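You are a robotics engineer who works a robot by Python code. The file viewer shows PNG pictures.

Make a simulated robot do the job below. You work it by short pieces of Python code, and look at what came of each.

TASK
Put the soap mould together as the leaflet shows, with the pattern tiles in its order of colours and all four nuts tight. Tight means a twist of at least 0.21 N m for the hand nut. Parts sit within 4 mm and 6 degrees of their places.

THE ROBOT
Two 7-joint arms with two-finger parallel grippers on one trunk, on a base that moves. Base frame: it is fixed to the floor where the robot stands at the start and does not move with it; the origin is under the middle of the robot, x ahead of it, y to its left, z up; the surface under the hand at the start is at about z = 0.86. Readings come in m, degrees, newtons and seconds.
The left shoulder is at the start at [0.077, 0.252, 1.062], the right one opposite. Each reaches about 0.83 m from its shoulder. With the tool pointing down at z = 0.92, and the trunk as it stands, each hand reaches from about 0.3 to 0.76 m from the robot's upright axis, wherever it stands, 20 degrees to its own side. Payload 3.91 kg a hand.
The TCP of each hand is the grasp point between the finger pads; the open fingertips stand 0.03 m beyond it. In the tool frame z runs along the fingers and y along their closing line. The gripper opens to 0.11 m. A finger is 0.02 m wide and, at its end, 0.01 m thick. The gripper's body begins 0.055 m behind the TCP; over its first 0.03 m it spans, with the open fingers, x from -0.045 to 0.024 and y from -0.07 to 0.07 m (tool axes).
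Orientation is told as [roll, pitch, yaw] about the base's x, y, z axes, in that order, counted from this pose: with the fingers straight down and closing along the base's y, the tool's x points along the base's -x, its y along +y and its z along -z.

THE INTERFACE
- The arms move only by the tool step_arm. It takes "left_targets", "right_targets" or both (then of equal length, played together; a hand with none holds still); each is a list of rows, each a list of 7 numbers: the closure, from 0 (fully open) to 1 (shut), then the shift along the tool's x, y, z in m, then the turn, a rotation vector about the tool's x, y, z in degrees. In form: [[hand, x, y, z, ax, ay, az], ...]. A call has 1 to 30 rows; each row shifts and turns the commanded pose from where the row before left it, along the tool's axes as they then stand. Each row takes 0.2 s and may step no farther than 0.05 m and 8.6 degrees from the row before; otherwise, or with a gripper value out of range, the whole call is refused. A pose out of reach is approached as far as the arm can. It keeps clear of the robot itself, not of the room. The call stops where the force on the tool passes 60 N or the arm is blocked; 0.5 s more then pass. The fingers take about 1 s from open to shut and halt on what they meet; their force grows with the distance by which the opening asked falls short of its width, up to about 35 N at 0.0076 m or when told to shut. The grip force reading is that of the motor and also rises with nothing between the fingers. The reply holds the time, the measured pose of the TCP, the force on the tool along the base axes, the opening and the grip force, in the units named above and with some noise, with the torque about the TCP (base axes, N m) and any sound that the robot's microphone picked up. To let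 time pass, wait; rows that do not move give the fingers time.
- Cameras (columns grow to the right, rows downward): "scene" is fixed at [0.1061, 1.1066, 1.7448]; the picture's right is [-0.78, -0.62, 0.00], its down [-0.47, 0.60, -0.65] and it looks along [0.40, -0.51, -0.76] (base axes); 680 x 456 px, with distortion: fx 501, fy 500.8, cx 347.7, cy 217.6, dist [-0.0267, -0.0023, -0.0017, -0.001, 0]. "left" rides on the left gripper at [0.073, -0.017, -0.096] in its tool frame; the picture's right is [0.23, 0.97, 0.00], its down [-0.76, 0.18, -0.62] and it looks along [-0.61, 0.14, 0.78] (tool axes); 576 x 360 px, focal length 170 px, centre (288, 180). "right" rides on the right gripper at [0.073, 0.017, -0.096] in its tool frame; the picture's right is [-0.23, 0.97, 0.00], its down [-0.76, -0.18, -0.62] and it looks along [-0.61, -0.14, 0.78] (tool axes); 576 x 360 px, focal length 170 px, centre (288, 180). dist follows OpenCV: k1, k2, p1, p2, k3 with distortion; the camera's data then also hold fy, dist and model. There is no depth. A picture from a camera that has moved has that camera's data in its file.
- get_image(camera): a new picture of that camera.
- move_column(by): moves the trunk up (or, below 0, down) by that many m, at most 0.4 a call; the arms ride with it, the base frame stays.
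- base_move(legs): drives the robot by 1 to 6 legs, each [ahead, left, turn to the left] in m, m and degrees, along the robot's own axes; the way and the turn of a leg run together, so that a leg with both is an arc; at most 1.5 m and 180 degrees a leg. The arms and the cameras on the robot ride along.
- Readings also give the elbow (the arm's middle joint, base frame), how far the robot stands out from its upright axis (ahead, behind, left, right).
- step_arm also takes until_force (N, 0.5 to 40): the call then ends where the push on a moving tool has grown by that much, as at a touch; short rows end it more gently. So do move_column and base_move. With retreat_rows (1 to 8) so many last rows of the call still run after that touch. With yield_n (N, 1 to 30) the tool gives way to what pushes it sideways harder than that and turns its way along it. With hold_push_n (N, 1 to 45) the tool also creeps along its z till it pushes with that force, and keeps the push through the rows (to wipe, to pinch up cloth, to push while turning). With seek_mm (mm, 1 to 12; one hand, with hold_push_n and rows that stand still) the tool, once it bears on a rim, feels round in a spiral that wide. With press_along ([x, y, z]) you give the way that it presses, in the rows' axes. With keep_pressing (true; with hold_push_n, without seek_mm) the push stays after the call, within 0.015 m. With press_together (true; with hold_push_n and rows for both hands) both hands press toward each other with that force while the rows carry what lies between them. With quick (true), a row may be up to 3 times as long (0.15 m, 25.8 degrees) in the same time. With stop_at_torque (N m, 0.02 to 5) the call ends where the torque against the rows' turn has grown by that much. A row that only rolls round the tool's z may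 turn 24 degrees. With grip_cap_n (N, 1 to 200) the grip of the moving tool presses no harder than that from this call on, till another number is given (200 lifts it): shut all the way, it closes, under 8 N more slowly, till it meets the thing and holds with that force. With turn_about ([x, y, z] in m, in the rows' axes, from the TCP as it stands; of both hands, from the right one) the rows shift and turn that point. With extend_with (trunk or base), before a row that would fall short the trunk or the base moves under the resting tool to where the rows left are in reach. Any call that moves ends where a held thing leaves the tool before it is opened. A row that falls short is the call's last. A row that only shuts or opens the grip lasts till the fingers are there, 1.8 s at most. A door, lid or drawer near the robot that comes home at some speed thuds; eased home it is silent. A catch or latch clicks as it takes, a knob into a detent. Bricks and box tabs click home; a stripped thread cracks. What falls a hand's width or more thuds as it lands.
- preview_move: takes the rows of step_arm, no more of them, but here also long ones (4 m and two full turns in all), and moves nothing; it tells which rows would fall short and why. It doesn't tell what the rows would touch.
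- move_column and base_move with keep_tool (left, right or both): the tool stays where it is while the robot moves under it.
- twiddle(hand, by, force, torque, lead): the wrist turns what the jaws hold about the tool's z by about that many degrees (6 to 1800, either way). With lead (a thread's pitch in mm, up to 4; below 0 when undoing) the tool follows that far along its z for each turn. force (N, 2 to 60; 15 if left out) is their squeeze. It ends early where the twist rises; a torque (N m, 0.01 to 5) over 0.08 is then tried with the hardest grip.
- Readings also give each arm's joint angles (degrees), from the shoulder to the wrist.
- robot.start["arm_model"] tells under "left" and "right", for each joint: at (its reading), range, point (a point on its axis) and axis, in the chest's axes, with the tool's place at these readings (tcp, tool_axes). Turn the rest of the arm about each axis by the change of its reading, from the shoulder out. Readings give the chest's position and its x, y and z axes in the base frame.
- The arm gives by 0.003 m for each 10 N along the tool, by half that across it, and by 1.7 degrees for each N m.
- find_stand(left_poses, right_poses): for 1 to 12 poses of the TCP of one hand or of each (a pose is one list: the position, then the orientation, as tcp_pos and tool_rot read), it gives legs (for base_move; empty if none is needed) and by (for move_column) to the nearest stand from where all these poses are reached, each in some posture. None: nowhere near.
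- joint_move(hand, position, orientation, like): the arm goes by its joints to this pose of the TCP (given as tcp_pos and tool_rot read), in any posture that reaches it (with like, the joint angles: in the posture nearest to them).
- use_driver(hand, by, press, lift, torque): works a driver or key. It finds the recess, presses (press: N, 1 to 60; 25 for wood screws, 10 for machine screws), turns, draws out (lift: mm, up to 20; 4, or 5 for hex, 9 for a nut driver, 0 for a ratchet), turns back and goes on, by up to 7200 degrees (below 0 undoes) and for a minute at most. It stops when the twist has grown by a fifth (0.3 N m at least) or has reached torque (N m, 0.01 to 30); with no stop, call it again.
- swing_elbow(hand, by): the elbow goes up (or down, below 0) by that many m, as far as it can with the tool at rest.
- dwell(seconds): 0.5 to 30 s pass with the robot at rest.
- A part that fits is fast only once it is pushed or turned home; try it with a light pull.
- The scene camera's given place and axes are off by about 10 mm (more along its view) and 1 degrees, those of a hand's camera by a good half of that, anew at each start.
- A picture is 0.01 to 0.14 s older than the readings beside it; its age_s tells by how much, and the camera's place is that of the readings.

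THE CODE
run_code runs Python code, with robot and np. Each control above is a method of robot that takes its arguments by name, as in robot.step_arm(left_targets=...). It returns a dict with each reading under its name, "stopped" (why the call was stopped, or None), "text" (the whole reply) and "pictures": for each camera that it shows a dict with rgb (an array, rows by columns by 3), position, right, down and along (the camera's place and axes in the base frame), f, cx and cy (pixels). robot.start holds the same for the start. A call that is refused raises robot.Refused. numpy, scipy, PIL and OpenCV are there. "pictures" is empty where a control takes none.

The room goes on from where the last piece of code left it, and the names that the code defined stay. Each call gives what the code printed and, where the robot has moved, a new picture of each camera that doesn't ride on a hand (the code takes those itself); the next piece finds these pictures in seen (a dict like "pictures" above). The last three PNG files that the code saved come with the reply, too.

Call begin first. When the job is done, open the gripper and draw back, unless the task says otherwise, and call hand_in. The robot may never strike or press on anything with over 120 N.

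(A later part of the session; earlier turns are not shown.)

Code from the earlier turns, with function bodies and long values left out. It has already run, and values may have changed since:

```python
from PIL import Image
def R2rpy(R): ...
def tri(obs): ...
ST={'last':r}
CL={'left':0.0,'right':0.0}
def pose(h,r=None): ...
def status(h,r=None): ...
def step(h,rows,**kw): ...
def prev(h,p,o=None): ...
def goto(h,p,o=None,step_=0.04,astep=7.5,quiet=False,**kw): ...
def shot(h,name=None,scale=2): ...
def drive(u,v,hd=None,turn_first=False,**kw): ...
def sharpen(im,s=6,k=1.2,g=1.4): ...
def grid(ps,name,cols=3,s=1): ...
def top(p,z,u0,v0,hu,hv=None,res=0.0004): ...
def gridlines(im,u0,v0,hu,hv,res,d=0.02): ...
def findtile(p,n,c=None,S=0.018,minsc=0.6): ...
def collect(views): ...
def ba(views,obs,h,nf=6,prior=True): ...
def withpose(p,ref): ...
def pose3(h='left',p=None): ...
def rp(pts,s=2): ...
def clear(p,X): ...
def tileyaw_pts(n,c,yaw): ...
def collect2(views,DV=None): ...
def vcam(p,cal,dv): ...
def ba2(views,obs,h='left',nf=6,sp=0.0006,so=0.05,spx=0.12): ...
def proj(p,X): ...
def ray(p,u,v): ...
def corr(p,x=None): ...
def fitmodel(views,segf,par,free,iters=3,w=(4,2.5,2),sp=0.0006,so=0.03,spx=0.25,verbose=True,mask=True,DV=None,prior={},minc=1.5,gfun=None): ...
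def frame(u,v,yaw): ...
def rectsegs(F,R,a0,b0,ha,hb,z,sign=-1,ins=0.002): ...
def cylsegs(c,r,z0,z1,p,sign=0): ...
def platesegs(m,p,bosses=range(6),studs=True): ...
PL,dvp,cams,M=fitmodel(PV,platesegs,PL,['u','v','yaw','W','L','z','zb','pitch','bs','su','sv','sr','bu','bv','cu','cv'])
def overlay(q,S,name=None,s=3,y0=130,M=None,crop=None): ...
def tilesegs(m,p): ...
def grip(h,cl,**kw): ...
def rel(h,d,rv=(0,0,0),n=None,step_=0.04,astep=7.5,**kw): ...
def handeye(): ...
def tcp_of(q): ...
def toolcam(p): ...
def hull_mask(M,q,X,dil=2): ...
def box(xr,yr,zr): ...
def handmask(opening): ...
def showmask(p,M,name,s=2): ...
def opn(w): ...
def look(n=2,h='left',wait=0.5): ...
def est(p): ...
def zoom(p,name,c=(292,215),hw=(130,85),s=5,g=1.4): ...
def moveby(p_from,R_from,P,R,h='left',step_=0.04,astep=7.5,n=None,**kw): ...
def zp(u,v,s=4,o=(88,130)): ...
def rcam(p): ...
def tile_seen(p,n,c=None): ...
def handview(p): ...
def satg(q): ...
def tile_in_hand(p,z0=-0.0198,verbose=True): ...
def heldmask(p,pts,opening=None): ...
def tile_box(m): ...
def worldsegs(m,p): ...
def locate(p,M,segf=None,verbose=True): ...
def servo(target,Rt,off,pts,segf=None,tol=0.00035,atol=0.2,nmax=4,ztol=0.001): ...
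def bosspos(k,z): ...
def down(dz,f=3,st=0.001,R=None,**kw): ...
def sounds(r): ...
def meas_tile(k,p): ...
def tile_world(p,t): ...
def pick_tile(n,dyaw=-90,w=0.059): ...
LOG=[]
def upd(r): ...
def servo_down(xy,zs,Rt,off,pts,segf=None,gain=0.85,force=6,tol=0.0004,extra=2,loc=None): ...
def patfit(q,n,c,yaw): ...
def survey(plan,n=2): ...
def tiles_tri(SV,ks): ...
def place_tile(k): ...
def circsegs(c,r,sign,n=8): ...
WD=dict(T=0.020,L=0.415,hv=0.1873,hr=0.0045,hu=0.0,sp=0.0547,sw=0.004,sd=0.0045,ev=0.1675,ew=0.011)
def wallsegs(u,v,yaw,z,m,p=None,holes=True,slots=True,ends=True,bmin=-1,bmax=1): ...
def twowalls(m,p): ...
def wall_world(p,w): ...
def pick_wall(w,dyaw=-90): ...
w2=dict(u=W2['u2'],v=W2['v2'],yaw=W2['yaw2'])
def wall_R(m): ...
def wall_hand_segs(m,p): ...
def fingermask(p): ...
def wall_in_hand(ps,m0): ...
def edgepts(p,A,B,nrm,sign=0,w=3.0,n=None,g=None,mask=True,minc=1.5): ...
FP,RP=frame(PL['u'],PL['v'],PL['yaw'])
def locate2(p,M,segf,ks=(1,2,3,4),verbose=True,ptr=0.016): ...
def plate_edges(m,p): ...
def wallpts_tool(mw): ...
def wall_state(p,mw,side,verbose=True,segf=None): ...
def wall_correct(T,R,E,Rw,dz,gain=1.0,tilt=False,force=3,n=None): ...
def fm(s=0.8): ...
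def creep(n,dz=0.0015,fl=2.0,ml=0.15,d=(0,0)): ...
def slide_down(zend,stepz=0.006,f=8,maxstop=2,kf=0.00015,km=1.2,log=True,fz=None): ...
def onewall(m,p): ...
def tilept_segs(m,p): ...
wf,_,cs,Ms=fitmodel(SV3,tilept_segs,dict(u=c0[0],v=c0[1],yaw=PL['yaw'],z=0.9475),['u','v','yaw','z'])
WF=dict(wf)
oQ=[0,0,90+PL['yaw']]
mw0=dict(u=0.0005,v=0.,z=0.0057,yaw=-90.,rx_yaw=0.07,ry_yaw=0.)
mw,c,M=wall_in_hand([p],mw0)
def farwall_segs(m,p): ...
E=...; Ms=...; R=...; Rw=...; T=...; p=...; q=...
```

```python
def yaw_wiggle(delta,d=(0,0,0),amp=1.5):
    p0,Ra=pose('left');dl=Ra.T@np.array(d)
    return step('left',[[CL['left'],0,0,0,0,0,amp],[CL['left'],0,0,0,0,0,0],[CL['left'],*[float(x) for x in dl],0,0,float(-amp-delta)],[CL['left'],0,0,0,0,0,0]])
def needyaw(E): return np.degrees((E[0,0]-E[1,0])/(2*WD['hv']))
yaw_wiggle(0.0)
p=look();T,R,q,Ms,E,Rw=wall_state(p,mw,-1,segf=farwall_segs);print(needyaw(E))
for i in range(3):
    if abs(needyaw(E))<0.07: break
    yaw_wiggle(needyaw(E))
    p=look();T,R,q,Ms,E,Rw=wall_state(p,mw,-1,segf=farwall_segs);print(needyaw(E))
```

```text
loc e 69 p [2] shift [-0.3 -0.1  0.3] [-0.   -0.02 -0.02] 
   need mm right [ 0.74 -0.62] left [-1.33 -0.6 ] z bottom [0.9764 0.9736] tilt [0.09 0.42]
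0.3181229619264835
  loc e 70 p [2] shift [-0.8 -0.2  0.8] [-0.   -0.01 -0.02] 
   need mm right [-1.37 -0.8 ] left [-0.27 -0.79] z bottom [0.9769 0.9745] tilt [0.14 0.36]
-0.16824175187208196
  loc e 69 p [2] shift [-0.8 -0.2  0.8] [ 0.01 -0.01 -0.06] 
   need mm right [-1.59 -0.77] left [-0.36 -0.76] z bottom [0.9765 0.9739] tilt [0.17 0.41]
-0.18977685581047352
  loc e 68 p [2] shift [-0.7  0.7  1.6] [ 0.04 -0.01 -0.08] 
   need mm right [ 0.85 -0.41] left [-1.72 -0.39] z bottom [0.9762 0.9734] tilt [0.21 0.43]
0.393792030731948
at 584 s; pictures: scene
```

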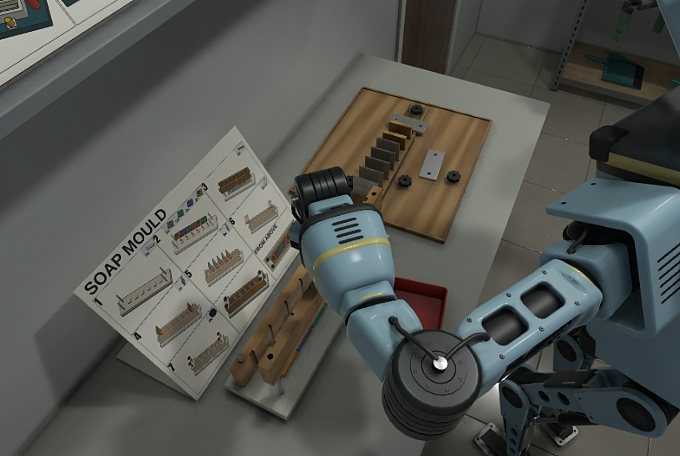

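```python
rel('left',[0,0,0],rv=(0,0,0.33),n=1)
p=look();T,R,q,Ms,E,Rw=wall_state(p,mw,-1,segf=farwall_segs);print(needyaw(E))
F0,M0=fm(2);print(F0,M0)
for zt in [0.9720,0.9705]:
    e=(0.7*E[1,:2]+0.3*E[0,:2])*0.8
    rel('left',RP@np.r_[e,zt-E[1,2]],n=1)
    F,Mm=fm();print('dF',np.round(F-F0,1),'dM',np.round(Mm-M0,2))
    p=look();T,R,q,Ms,E,Rw=wall_state(p,mw,-1,segf=farwall_segs)
```

```text
loc e 69 p [2] shift [-0.7 -0.2  1.4] [ 0.   -0.01 -0.04] 
   need mm right [-0.97 -0.44] left [-0.27 -0.43] z bottom [0.9769 0.9743] tilt [0.19 0.4 ]
-0.10791086712992748
[ 0.879  -0.1933 -2.9   ] [0.0217 0.0055 0.    ]
dF [ 0.5  0.8 -0.2] dM [-0.03  0.04  0.06]
  loc e 71 p [2] shift [-0.8 -0.5  0.2] [-0.01  0.01 -0.03] 
   need mm right [-0.54 -0.21] left [ 0.33 -0.2 ] z bottom [0.9739 0.9715] tilt [0.17 0.37]
dF [-0.3  0.9  0. ] dM [-0.02  0.01 -0.02]
  loc e 73 p [2] shift [-0.2 -0.7  0. ] [-0.03 -0.01 -0.02] 
   need mm right [-0.13 -1.22] left [ 0.63 -1.21] z bottom [0.9733 0.9704] tilt [0.2  0.45]
at 591 s; pictures: scene
```

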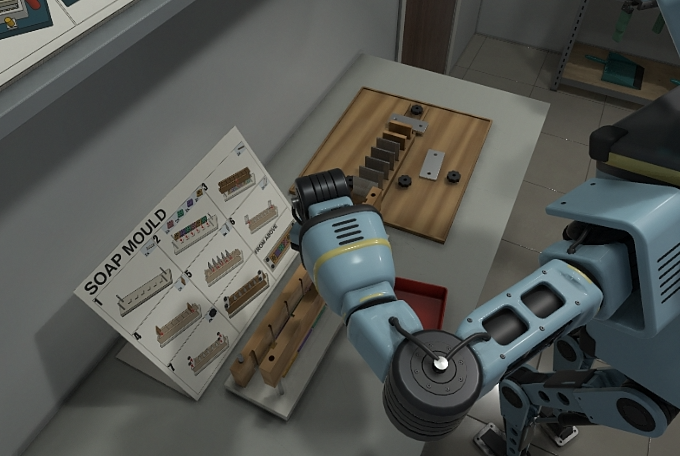

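```python
rel('left',RP@np.r_[0.0002,-0.0007,-0.0005],n=1)
p=look();T,R,q,Ms,E,Rw=wall_state(p,mw,-1,segf=farwall_segs)
for i in range(8):
    e=E[:,:2].mean(0);e=np.where(np.abs(e)>0.0005,e*0.5,0)
    rel('left',RP@np.r_[e,-0.001],n=1)
    F,Mm=fm();print('dF',np.round(F-F0,1),'dM',np.round(Mm-M0,2))
    p=look(wait=0.5);T,R,q,Ms,E,Rw=wall_state(p,mw,-1,segf=farwall_segs)
    if (F-F0)[2]>3.5 or abs((Mm-M0)[0])>0.4: break
```

```text
loc e 72 p [2] shift [-0.7  0.1  0.6] [ 0.01  0.   -0.03] 
   need mm right [-0.22  0.03] left [0.68 0.04] z bottom [0.9725 0.97  ] tilt [0.21 0.39]
dF [-1.4 -0.1 -1.6] dM [-0.02 -0.06 -0.06]
  loc e 73 p [2] shift [-0.7 -0.1  0.1] [-0.01 -0.    0.  ] 
   need mm right [0.59 0.38] left [0.91 0.39] z bottom [0.9714 0.9686] tilt [0.12 0.43]
dF [-1.   2.7 -0.8] dM [0.04 0.   0.01]
  loc e 72 p [2] shift [-0.6 -0.3  0.4] [ 0.01  0.   -0.11] 
   need mm right [-0.87  0.25] left [0.34 0.27] z bottom [0.9706 0.9679] tilt [0.32 0.4 ]
dF [-1.6  1.4  0.2] dM [ 0.1  -0.04 -0.03]
  loc e 73 p [2] shift [-0.7  0.7  0.2] [ 0.02 -0.   -0.06] 
   need mm right [0.23 0.42] left [0.81 0.43] z bottom [0.9691 0.9676] tilt [0.24 0.23]
dF [0.1 2.4 0.4] dM [0.15 0.03 0.  ]
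  loc e 73 p [2] shift [-1.   0.2  0.5] [ 0.01  0.   -0.05] 
   need mm right [-0.37  0.36] left [0.52 0.36] z bottom [0.9675 0.9665] tilt [0.23 0.15]
dF [-1.4  2.  -0.4] dM [ 0.16 -0.01 -0.01]
  loc e 74 p [2] shift [-1.   0.2  0.5] [ 0.01  0.   -0.05] 
   need mm right [-0.36  0.35] left [0.5  0.35] z bottom [0.9675 0.9665] tilt [0.23 0.15]
dF [-1.2  2.6  0.3] dM [ 0.16  0.06 -0.05]
  loc e 73 p [2] shift [-0.1  0.6  0.1] [ 0.01 -0.01 -0.05] 
   need mm right [-0.42  0.42] left [0.02 0.42] z bottom [0.9665 0.9658] tilt [0.36 0.11]
dF [-1.   4.3 -0.8] dM [ 0.15 -0.03 -0.04]
  loc e 74 p [2] shift [-0.6 -0.3  0.9] [ 0.   -0.   -0.04] 
   need mm right [-0.42  0.29] left [0.16 0.29] z bottom [0.9652 0.9645] tilt [0.13 0.1 ]
dF [-1.4  3.2  0. ] dM [ 0.14  0.04 -0.12]
  loc e 71 p [2] shift [-0.2 -0.5  0.5] [-0.01 -0.01 -0.06] 
   need mm right [-0.38  0.34] left [-0.71  0.34] z bottom [0.9634 0.9627] tilt [0.28 0.1 ]
at 606 s; pictures: scene
```

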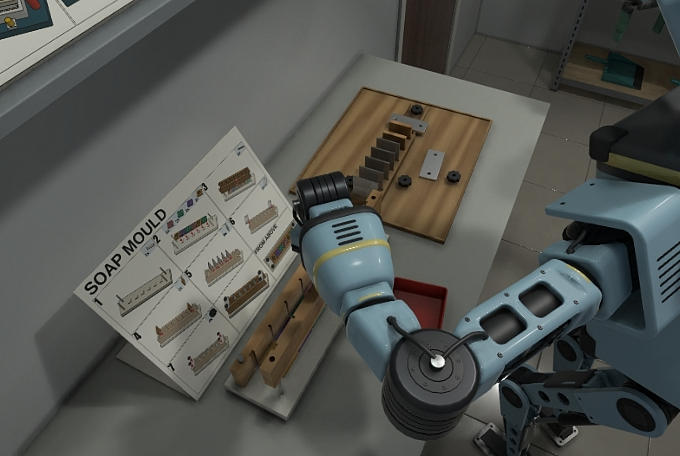

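```python
F0=np.array([0,0,-3.55]);M0=np.zeros(3)
rel('left',[0,0.0005,-0.001],rv=(0.3,0,0),n=1)
slide_down(0.938,0.006,km=0.0,fz=8)
p=look();T,R,q,Ms,E,Rw=wall_state(p,mw,-1,segf=farwall_segs)
```

```text
z 1.0170 dF [-1.5  0.7  0. ] dM [ 0.01  0.03 -0.23] [ 0.1  0.2 89.2] 
z 1.0114 dF [-1.3  0.4  0.6] dM [ 0.02  0.07 -0.15] [ 0.1  0.2 89.2] 
z 1.0050 dF [1.1 2.8 3.8] dM [-0.09 -0.01 -0.09] [-0.1  0.3 89.5] 
z 1.0023 dF [0.  4.4 1.4] dM [-0.41  0.03 -0.14] [ 0.1  0.6 89.6] 
z 0.9981 dF [0.6 5.3 7.8] dM [-0.36 -0.   -0.12] [-0.1  0.7 89.5] 
z 0.9979 dF [0.3 3.1 3.8] dM [-0.36 -0.   -0.14] [ 0.1  0.7 89.5] STOP
z 0.9974 dF [1.3 4.  0.2] dM [ 0.1  -0.01 -0.07] [ 0.1 -0.1 89.4] STOP
  loc e 75 p [2] shift [-0.3  0.7  1.3] [-0.01 -0.03  0.03] 
   need mm right [-0.83 -1.3 ] left [ 0.96 -1.29] z bottom [0.9425 0.9429] tilt [-0.07 -0.06]
at 619 s; pictures: scene
```

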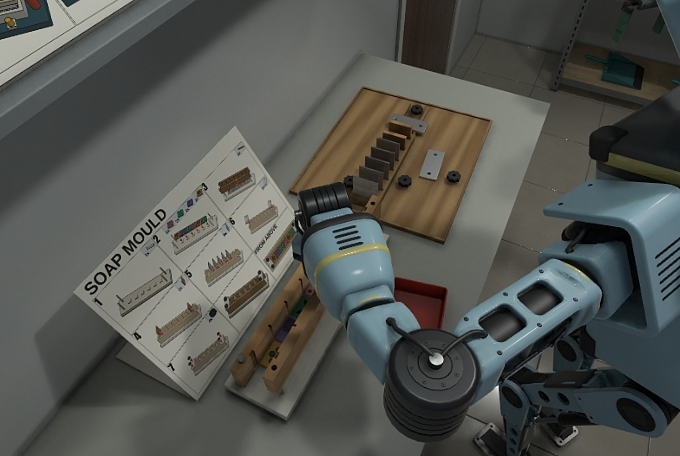

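```python
S1=shot('scene');Image.fromarray(np.clip(S1['rgb']*1.4,0,255).astype(np.uint8)).crop((200,170,410,430)).resize((1050,1300),Image.BICUBIC).save('a.png')
mw2,c,M=wall_in_hand([p],mw);print(mw)
overlay(q,farwall_segs(PL,q),'b.png',s=3,M=Ms)
print(fm(2));print(LOG[-1][-700:])
```

```text
n 84 mad px 0.10 u=-0.0002(0.1) v=-0.0001(0.1) z=0.0055(0.2) yaw=-90.35(0.04) rx_yaw=0.22(0.12) ry_yaw=0.24(0.05) | dv rms [0. 0. 0.]
{'u': np.float64(0.0004237314642166945), 'v': np.float64(-0.00033169120860889845), 'z': np.float64(0.003984454805524863), 'yaw': np.float64(-89.95573237307853), 'rx_yaw': -0.05, 'ry_yaw': 0.15}
(array([ 0.904 ,  3.1801, -4.    ]), array([ 0.1248, -0.0377, -0.08  ]))
, 98.3, -57.3, 113.3, 93.2, -84.8, 135.7]
left_elbow: [0.1652, 0.8889, 1.2118]
right_tcp_pos: [0.2385, -0.1888, 1.1476]
right_tool_rot: [-0.1, 0.0, -32.6]
right_contact_force: [-0.4, 0.1, -1.5]
right_mean force: [0.14, 0.18, -0.03]
right_moment: [-0.01, 0.01, 0.0]
right_opening: 0.1101
right_grasp_force: 0.1
right_joint angles: [132.3, 71.2, -89.7, 103.0, 101.4, -108.1, 48.8]
right_elbow: [-0.05, -0.2422, 1.2375]
trunk travel left (down, up): [-0.446, 0.068]
robot x, y, heading: [-0.0495, 0.3404, -17.9]
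stands out: [0.485, 0.28, 0.648, 0.623]
chest position: [-0.0189, 0.3346, 1.1943]
chest axes: [[0.8886, -0.2816, -0.362], [0.3019, 0.9533, -0.0005], [0.3453, -0.1089, 0.9322]]
stops so far: 1
at 621 s; pictures: scene, a.png, b.png
```

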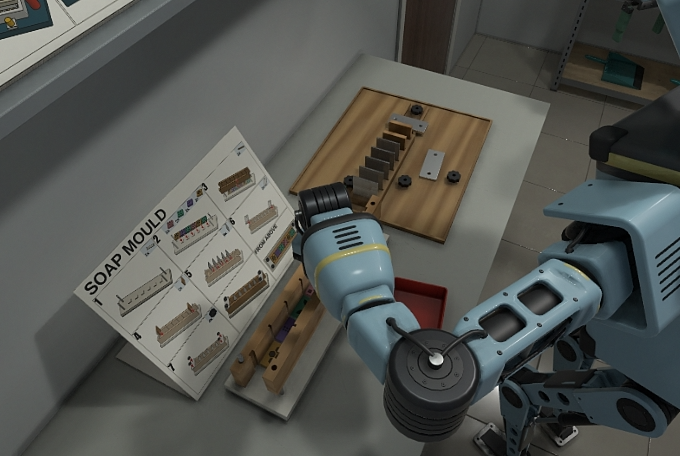

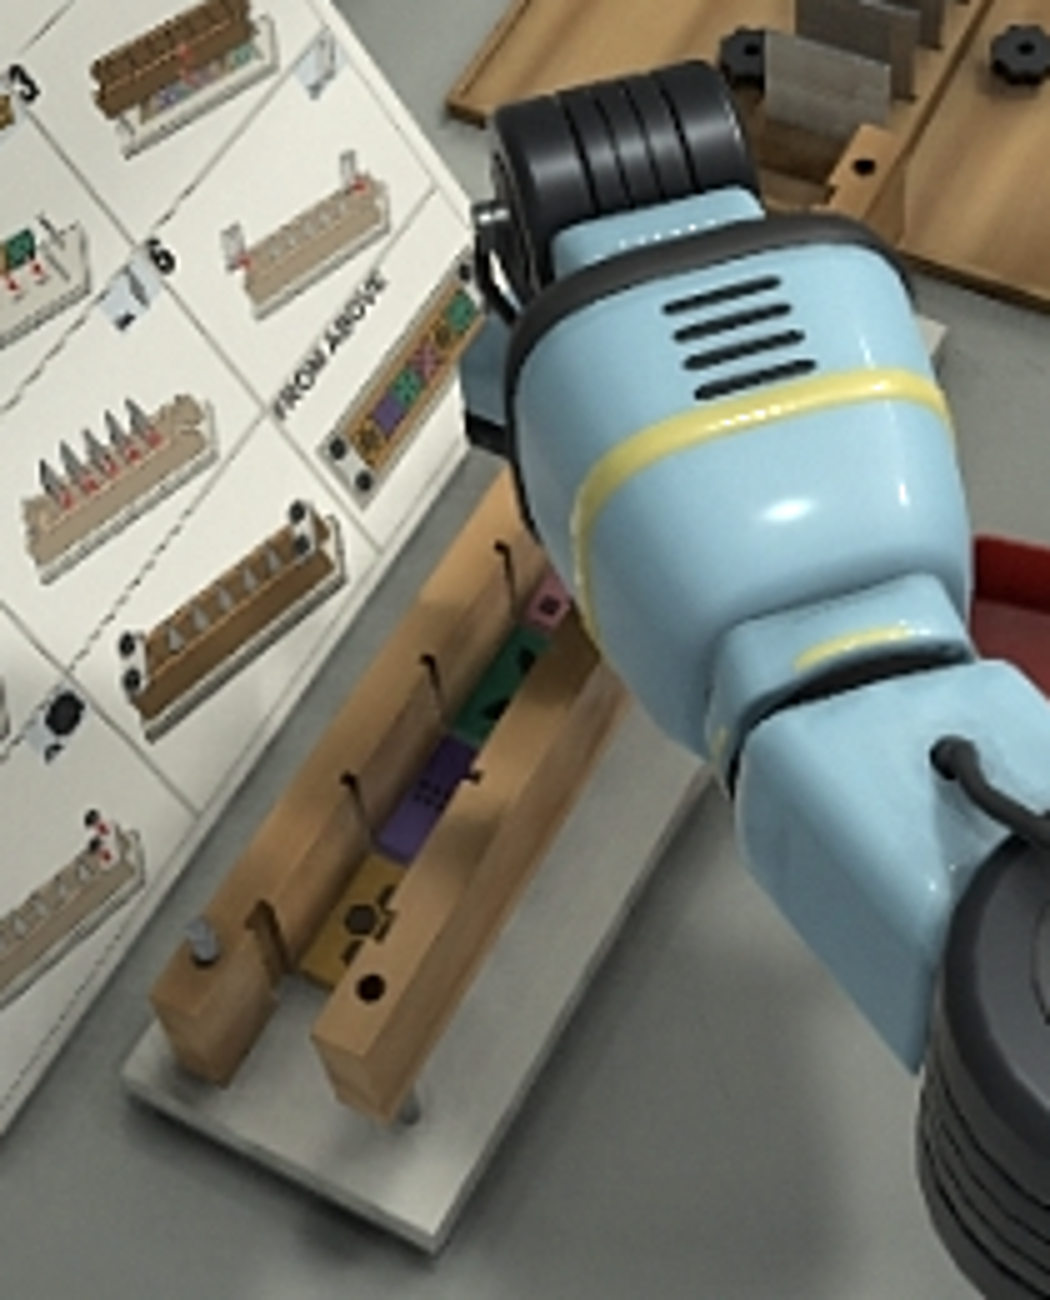

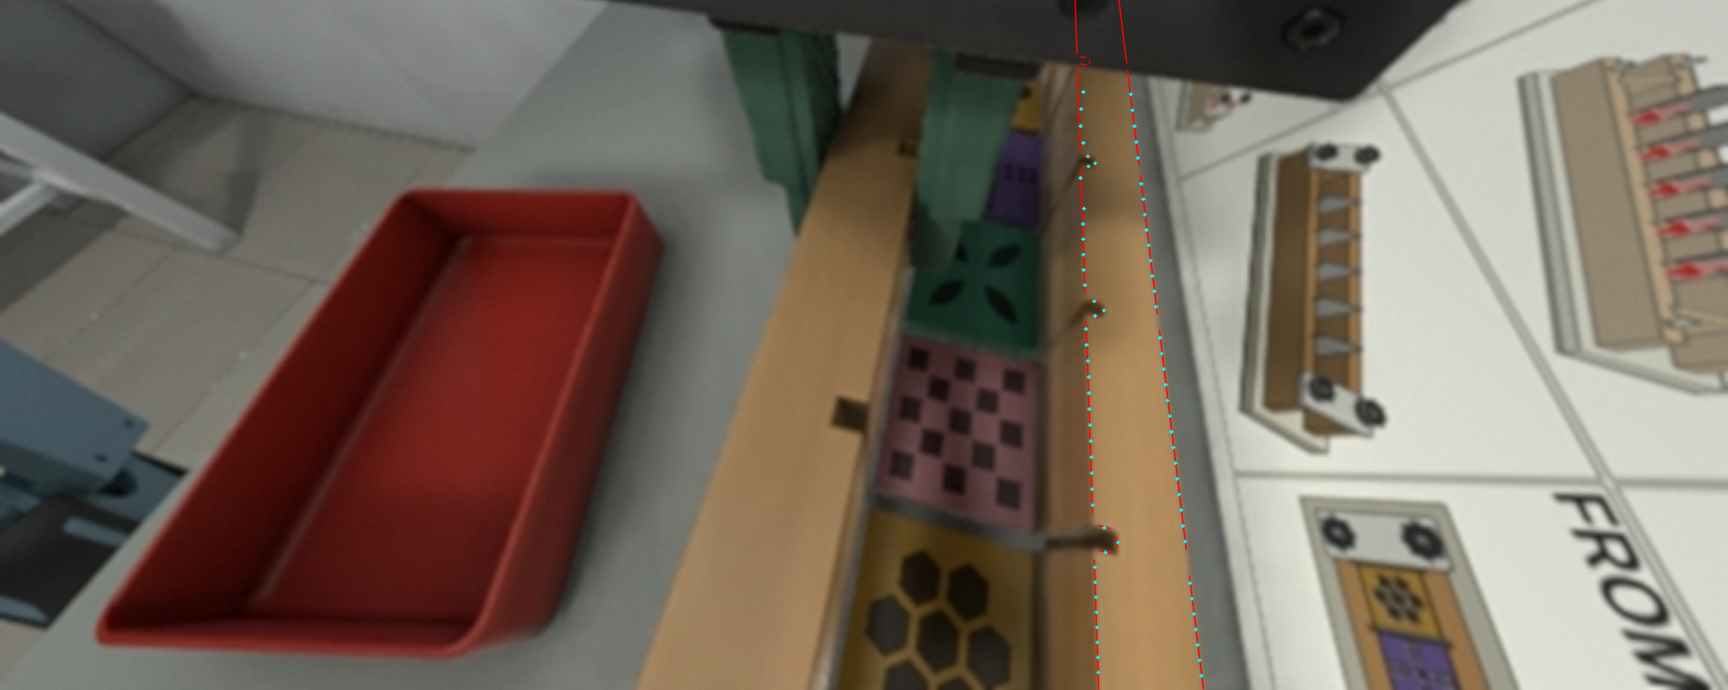

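```python
mw=mw2
for i in range(4):
    F,Mm=fm(1.2);dF=F-F0;print('dF',np.round(dF,1),'M',np.round(Mm,2),pose('left')[0],np.round(R2rpy(pose('left')[1]),1))
    if np.abs(dF[:2]).max()<1.2: break
    rel('left',np.r_[np.clip(dF[:2]*0.00025,-0.001,0.001),0],n=1)
p=look();mw,c,M=wall_in_hand([p],mw);T,R,q,Ms,E,Rw=wall_state(p,mw,-1,segf=farwall_segs)
```

```text
dF [-0.6  3.5 -0.7] M [ 0.08  0.   -0.07] [0.586  0.632  0.9973] [ 0.1 -0.1 89.4]
dF [ 0.3  0.3 -0.5] M [-0.01  0.02 -0.06] [0.585  0.6313 0.9986] [ 0.1  0.2 89.4]
n 84 mad px 0.08 u=-0.0002(0.1) v=-0.0001(0.1) z=0.0055(0.2) yaw=-90.35(0.05) rx_yaw=0.29(0.12) ry_yaw=0.24(0.05) | dv rms [0. 0. 0.]
  loc e 76 p [2] shift [-0.1  0.6  0.8] [ 0.01 -0.04 -0.01] 
   need mm right [ 0.26 -1.54] left [-0.65 -1.52] z bottom [0.9468 0.9434] tilt [-0.19  0.52]
at 625 s; pictures: scene
```

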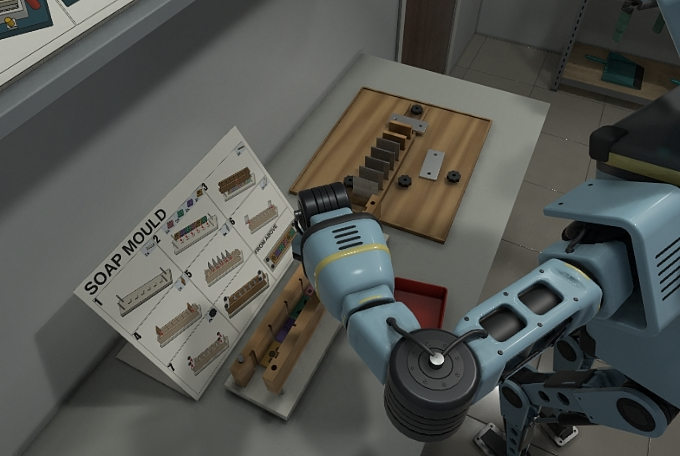

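```python
rel('left',[0,0,-0.001],rv=(0.45,0,0),n=1)
slide_down(0.936,0.005,km=0.0,fz=9,kf=0.0002)
p=look();mw,c,M=wall_in_hand([p],mw);T,R,q,Ms,E,Rw=wall_state(p,mw,-1,segf=farwall_segs)
```

```text
z 0.9973 dF [-0.3  0.7  0.4] dM [ 0.03  0.   -0.03] [ 0.4 -0.3 89.3] 
z 0.9934 dF [0.3 1.4 0.2] dM [ 0.04  0.   -0.08] [ 0.4 -0.3 89.2] 
z 0.9878 dF [-0.6 -0.1  0. ] dM [ 0.    0.   -0.04] [ 0.4 -0.3 89.2] 
z 0.9816 dF [-0.6 -1.4  0. ] dM [ 0.01  0.02 -0.08] [ 0.4 -0.3 89.2] 
z 0.9785 dF [-0.5  0.5  0.5] dM [ 0.05  0.04 -0.1 ] [ 0.4 -0.3 89.2] 
z 0.9708 dF [ 0.5 -0.6 -0.5] dM [0.12 0.02 0.01] [ 0.4 -0.3 89.4] 
z 0.9670 dF [ 0.3 -1.   0.5] dM [ 0.14 -0.02 -0.04] [ 0.4 -0.3 89.3] 
z 0.9606 dF [-1.8 -3.3  2.2] dM [ 0.14 -0.   -0.09] [ 0.4 -0.3 89.3] 
z 0.9582 dF [ 0.7 -3.8  3.2] dM [ 0.12  0.   -0.06] [ 0.3 -0.3 89.3] 
z 0.9508 dF [-0.4 -0.7  0.1] dM [ 0.03  0.01 -0.06] [ 0.2 -0.3 89.4] 
z 0.9449 dF [-0.  -1.   0.5] dM [ 0.14  0.02 -0.07] [ 0.3 -0.5 89.3] 
z 0.9409 dF [0.  0.5 3.6] dM [ 0.34 -0.09 -0.04] [ 0.2 -0.9 89.3] 
z 0.9411 dF [-0.5  0.2  1.3] dM [ 0.22 -0.03 -0.05] [ 0.3 -0.7 89.3] STOP
z 0.9411 dF [0.4 0.3 1.4] dM [ 0.21 -0.02 -0.08] [ 0.3 -0.6 89.3] STOP
n 82 mad px 0.11 u=0.0001(0.1) v=-0.0002(0.1) z=0.0043(0.2) yaw=-90.18(0.05) rx_yaw=0.11(0.13) ry_yaw=-0.12(0.05) | dv rms [0. 0. 0.]
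  loc e 73 p [2] shift [0.3 0.3 0.6] [ 0.03 -0.02 -0.05] 
   need mm right [ 0.73 -1.73] left [-0.05 -1.71] z bottom [0.8848 0.8881] tilt [ 0.4  -0.51]
at 648 s; pictures: scene
```

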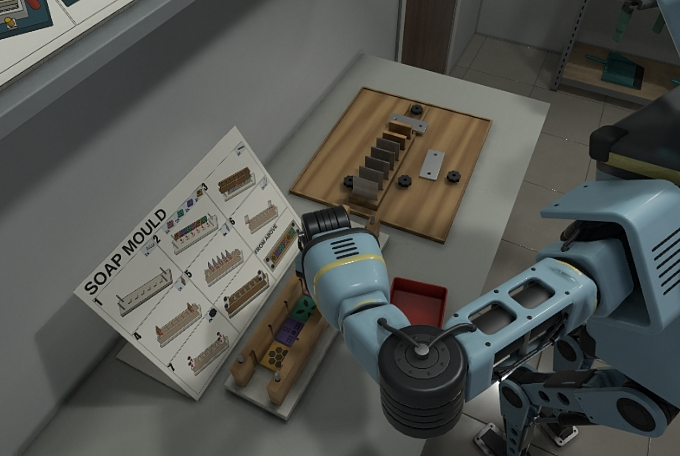

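```python
r=down(0.005,14,0.001);status('left')
grip('left',opn(0.030));status('left')
rel('left',[0,0,0.045],step_=0.01);rel('left',[0.02,0,0.04]);CL['left']=0
SV4=survey([([0.61,0.63,1.02],[0,0,90]),([0.61,0.78,1.03],[0,0,80]),([0.64,0.72,1.03],[0,0,0]),([0.65,0.62,1.02],[0,0,0]),([0.64,0.52,1.03],[0,0,0]),([0.63,0.47,1.03],[0,0,-90]),([0.63,0.60,1.02],[0,0,-90]),([0.63,0.73,1.03],[0,0,-90])],3)
def studtop_segs(m,p):
    F,R=frame(m['pu'],m['pv'],m['pyaw']);S=[]
    for a in(-1,1):
        for b in(-1,1): S+=cylsegs(F(a*PL['su'],b*WD['hv'],0),0.004,0.953,0.965,p,0)
    return S
def mould_segs(m,p):
    F,R=frame(m['pu'],m['pv'],m['pyaw'])
    pe=rectsegs(F,R,0,0,PL['W']/2,PL['L']/2,PL['z'],-1,0.004)
    if p['position'][0]>0.585: pe[0]=None
    pe[1]=None;pe[2]=None;pe[3]=None
    return wallsegs(m['u1'],m['v1'],m['yaw1'],m['z1'],WD,holes=False)+wallsegs(m['u2'],m['v2'],m['yaw2'],m['z2'],WD,holes=False)+pe+studtop_segs(m,p)
c1=FP(PL['su'],0,0);c2=FP(-PL['su'],0,0)
MD=dict(u1=c1[0],v1=c1[1],yaw1=PL['yaw'],z1=0.948,u2=c2[0],v2=c2[1],yaw2=PL['yaw']+180,z2=0.948,pu=PL['u'],pv=PL['v'],pyaw=PL['yaw'])
MD,dvm,cs,Ms=fitmodel(SV4,mould_segs,MD,list(MD))
Fm,Rm=frame(MD['pu'],MD['pv'],MD['pyaw'])
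for i,s in((1,1),(2,-1)): print(Rm.T@(np.array([MD[f'u{i}'],MD[f'v{i}'],0])-Fm(s*PL['su'],0,0))*1e3)
Image.fromarray(np.vstack([overlay(cs[i],mould_segs(MD,cs[i]),M=Ms[i]) for i in(3,6)])).save('a.png')
```

```text
left p [0.5864 0.6304 0.9409] rpy [ 0.3 -0.5 89.2] F [ 0.1  0.1 -0.3] M [ 0.2  -0.03 -0.04] open 0.0196 gf 35.4 | stop: stopped in row 6 (left hand): the force on the tool changed by as much as was asked; the commanded pose now lies on the row's line, as far along as the tool got t 650.3
left p [0.5864 0.6309 0.9413] rpy [ 0.2 -0.5 89.2] F [-0.2  0.   0.2] M [-0.02  0.01 -0.04] open 0.03 gf 0.0 | stop: None t 650.8
n 1632 mad px 0.12 u1=0.6577(0.2) v1=0.6300(0.2) yaw1=-0.88(0.02) z1=0.9478(0.2) u2=0.5854(0.2) v2=0.6303(0.2) yaw2=179.18(0.01) z2=0.9479(0.2) pu=0.6211(0.2) pv=0.6300(0.2) pyaw=-0.81(0.02) | dv rms [0.43 0.48 0.75]
[0.6187 0.5208 0.    ]
[ 0.3189 -0.1266  0.    ]
at 669 s; pictures: scene, a.png
```

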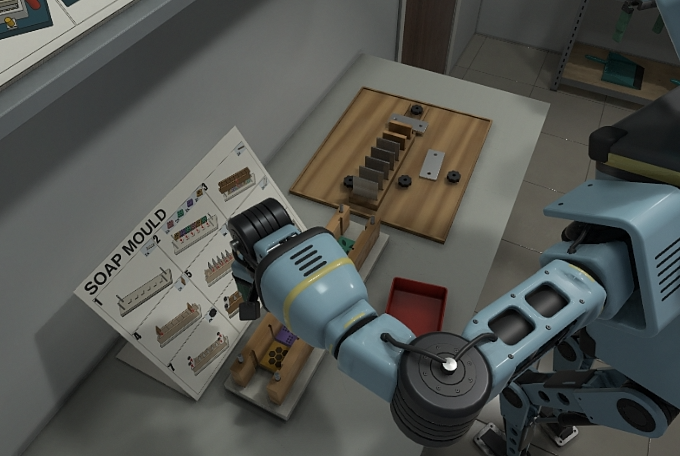

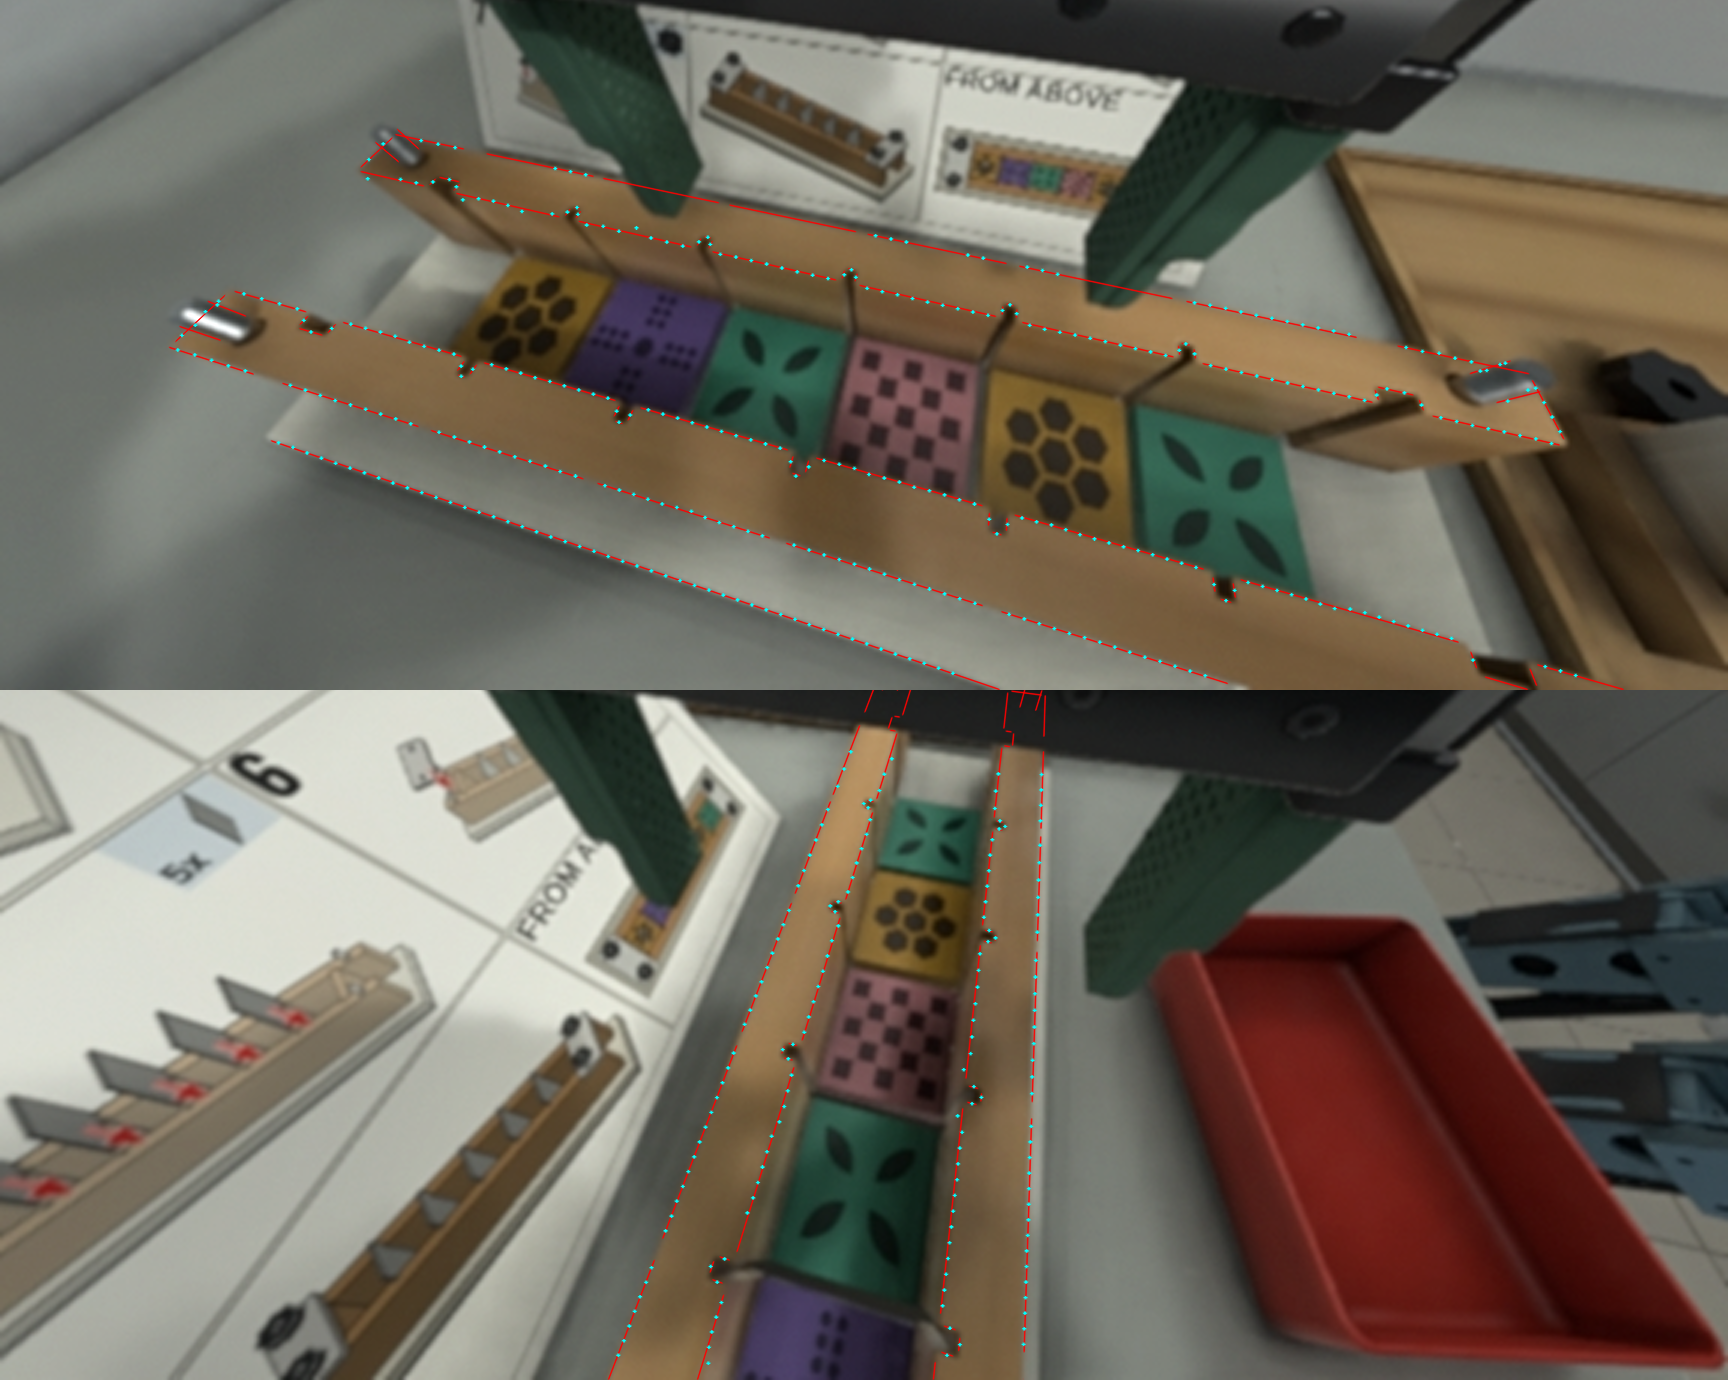

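```python
goto('left',[0.62,0.55,1.04],[0,0,-60],quiet=True)
drive(0.02,0.16,-22);status('left')
RV=survey([([0.655,0.30,1.02],[0,0,-88]),([0.655,0.20,1.01],[0,0,-88]),([0.655,0.10,1.01],[0,0,-88]),([0.66,0.03,1.01],[0,0,-70]),([0.68,0.09,1.01],[0,0,2]),([0.68,0.16,1.01],[0,0,2]),([0.68,0.26,1.01],[0,0,2]),([0.68,0.33,1.02],[0,0,2]),([0.66,0.18,1.01],[0,0,55])],3)
grid(RV,'b.png')
ims=[gridlines(sharpen(top(corr(RV[i]),0.940,0.655,0.20,0.05,0.17,0.00022),4,0.7,1.5),0.655,0.20,0.05,0.17,0.00022) for i in (1,2,5)]
Image.fromarray(np.vstack(ims)).save('a.png')
```

```text
base [  0.023   0.168 -21.2  ] None dt 2.9 [0.485, 0.28, 0.644, 0.624]
left p [0.5774 0.4547 1.0385] rpy [  0.2   0.  -51.4] F [0.  0.2 0.4] M [ 0.02 -0.02  0.01] open 0.1098 gf 0.1 | stop: None t 673.4
at 689 s; pictures: scene, b.png, a.png
```

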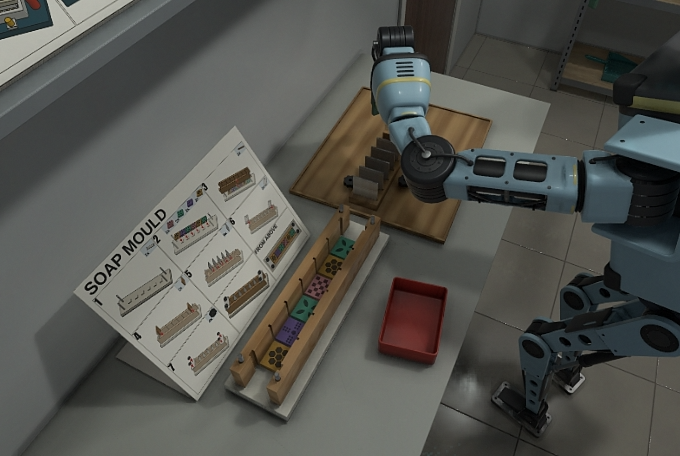

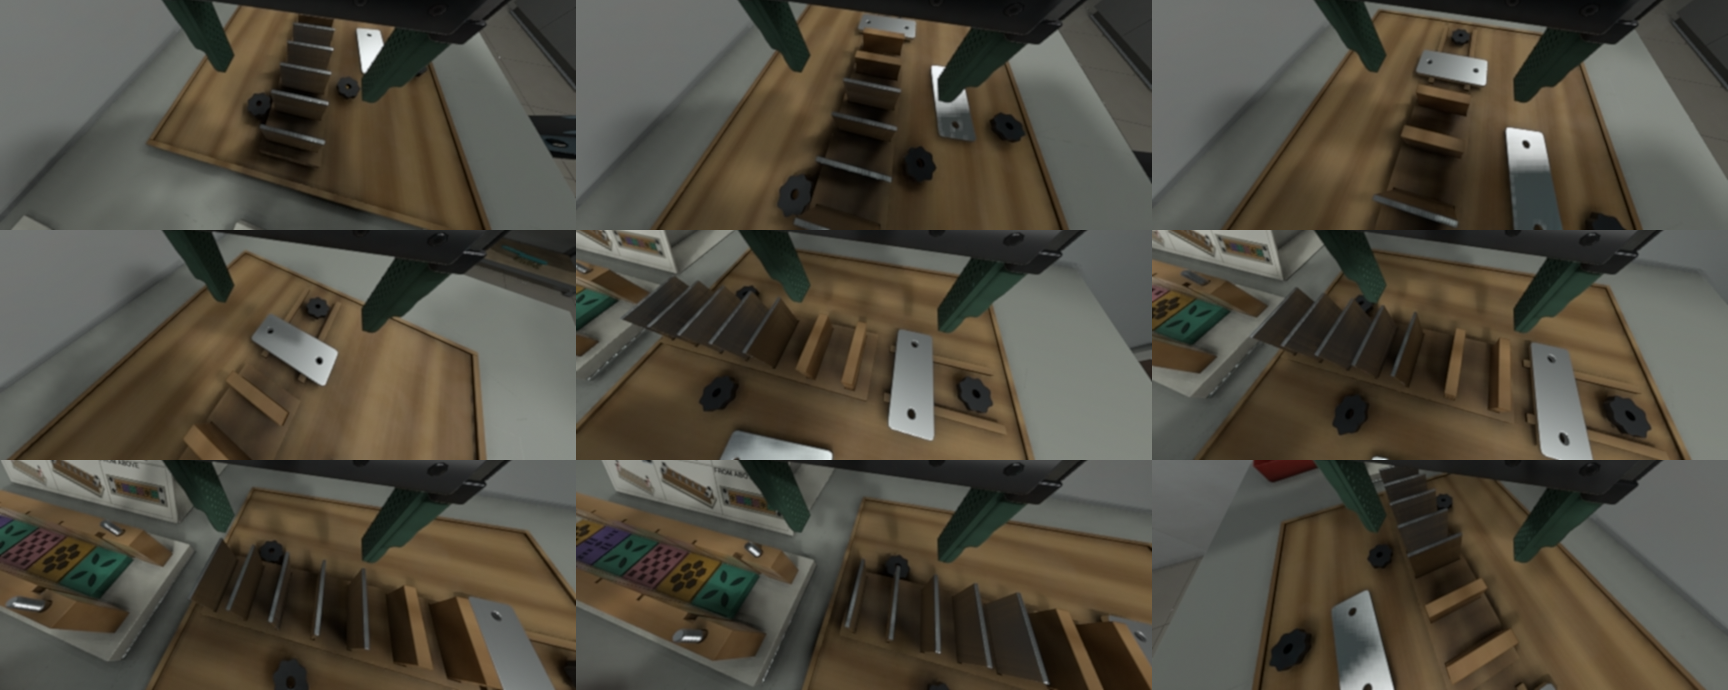

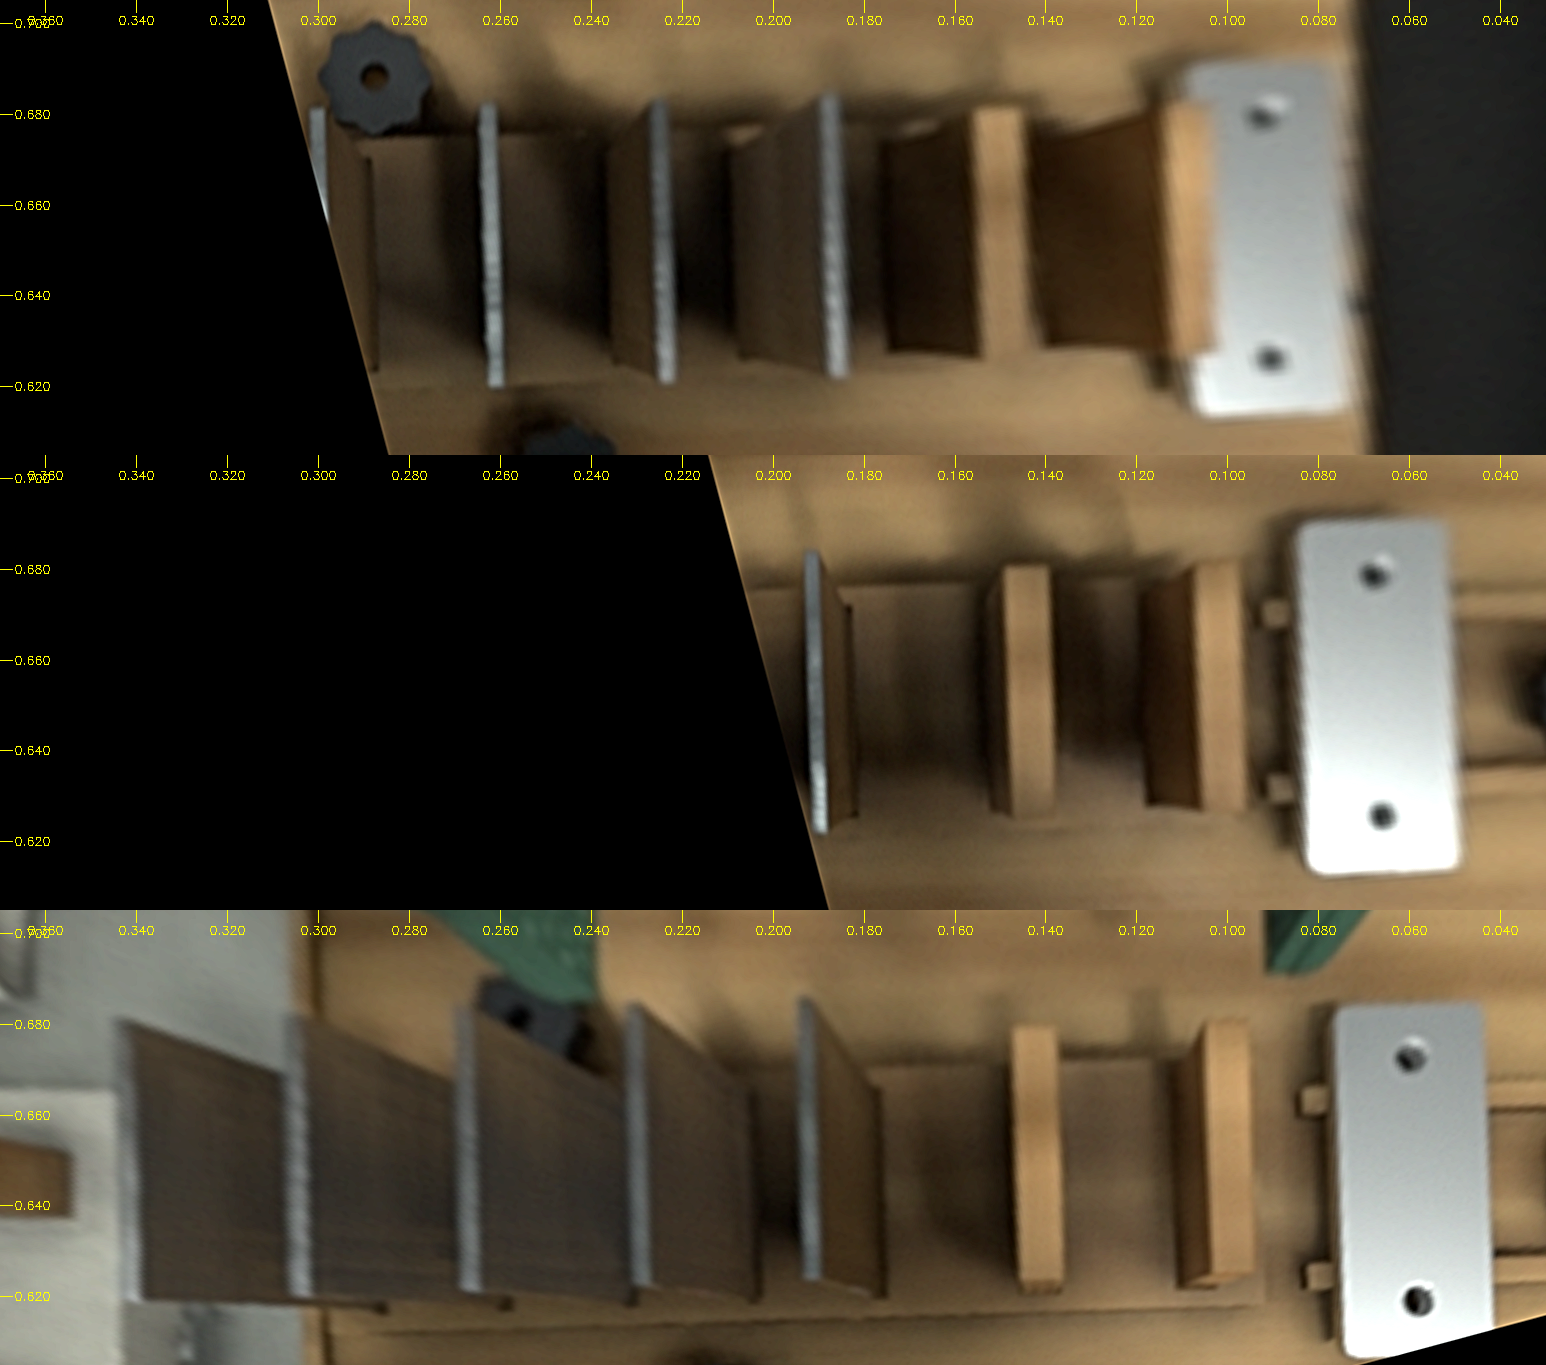

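```python
def slabsegs(m,p,ins=0.0008):
    F,R=frame(m['u'],m['v'],m['yaw']);ha=m['w']/2;hb=m['t']/2;z=m['z']
    return [(F(s*ha,-hb+ins,z),F(s*ha,hb-ins,z),R[:,0]*s,0) for s in(-1,1)]+[(F(-ha+0.002,s*hb,z),F(ha-0.002,s*hb,z),R[:,1]*s,0) for s in(-1,1)]
X=tri([(corr(RV[2]),*proj(corr(RV[2]),[0.653,0.1435,0.94])[0]),(corr(RV[1]),*proj(corr(RV[1]),[0.654,0.1492,0.94])[0]),(corr(RV[5]),*proj(corr(RV[5]),[0.651,0.1418,0.94])[0])]);print(X)
SL={}
init={'e1':(0.654,0.1405,0.928,0.010),'e2':(0.655,0.096,0.928,0.010),'d5':(0.6535,0.189,0.944,0.003),'d4':(0.652,0.2255,0.944,0.003),'d3':(0.651,0.262,0.944,0.003),'d2':(0.650,0.298,0.944,0.003),'d1':(0.649,0.3345,0.944,0.003)}
def allslabs(m,p):
    S=[]
    for n in init:
        k=n[0];S+=slabsegs(dict(u=m[n+'u'],v=m[n+'v'],yaw=m[n+'yaw'],z=m[k+'z'],w=m[k+'w'],t=m[k+'t']),p)
    return S
RK=dict(ez=X[0][2],dz=0.944,ew=0.06,dw=0.06,et=0.01,dt=0.003)
for n,(u,v,z,t) in init.items(): RK.update({n+'u':u,n+'v':v,n+'yaw':1.9})
RK,dvr,cs,Ms=fitmodel(RV,allslabs,RK,[k for k in RK if k not in('et','dt')],w=(3,2,1.5))
RK,dvr,cs,Ms=fitmodel(RV,allslabs,RK,list(RK),w=(1.5,1.2,1.2),DV=dvr)
Image.fromarray(np.vstack([overlay(cs[i],allslabs(RK,cs[i]),M=Ms[i],s=5,crop=(130,190,460,340)) for i in(1,5)])).save('a.png')
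```

```text
(array([0.6543, 0.1416, 0.9291]), [array([0.2, 0.1]), array([-0.6, -0.3]), array([-0.2,  0.6])])
n 1187 mad px 0.12 ez=0.9273(0.3) dz=0.9456(0.3) ew=0.0595(0.1) dw=0.0601(0.1) e1u=0.6543(0.2) e1v=0.1412(0.2) e1yaw=1.79(0.07) e2u=0.6560(0.2) e2v=0.0959(0.3) e2yaw=1.90(0.07) d5u=0.6531(0.2) d5v=0.1901(0.2) d5yaw=1.71(0.07) d4u=0.6519(0.2) d4v=0.2263(0.2) d4yaw=1.74(0.08) d3u=0.6508(0.2) d3v=0.2626(0.2) d3yaw=1.74(0.08) d2u=0.6496(0.2) d2v=0.2987(0.3) d2yaw=1.87(0.09) d1u=0.6485(0.2) d1v=0.3349(0.3) d1yaw=1.94(0.11) | dv rms [0.22 0.64 0.44]
n 1209 mad px 0.12 ez=0.9283(0.4) dz=0.9465(0.4) ew=0.0592(0.2) dw=0.0598(0.1) et=0.0099(0.0) dt=0.0030(0.0) e1u=0.6541(0.2) e1v=0.1415(0.2) e1yaw=1.79(0.07) e2u=0.6558(0.2) e2v=0.0965(0.3) e2yaw=1.86(0.06) d5u=0.6529(0.2) d5v=0.1902(0.2) d5yaw=1.73(0.06) d4u=0.6518(0.2) d4v=0.2262(0.2) d4yaw=1.74(0.08) d3u=0.6506(0.2) d3v=0.2622(0.2) d3yaw=1.76(0.08) d2u=0.6495(0.2) d2v=0.2983(0.3) d2yaw=1.88(0.09) d1u=0.6484(0.2) d1v=0.3343(0.3) d1yaw=1.92(0.11) | dv rms [0.21 0.39 0.43]
at 689 s; pictures: a.png
```

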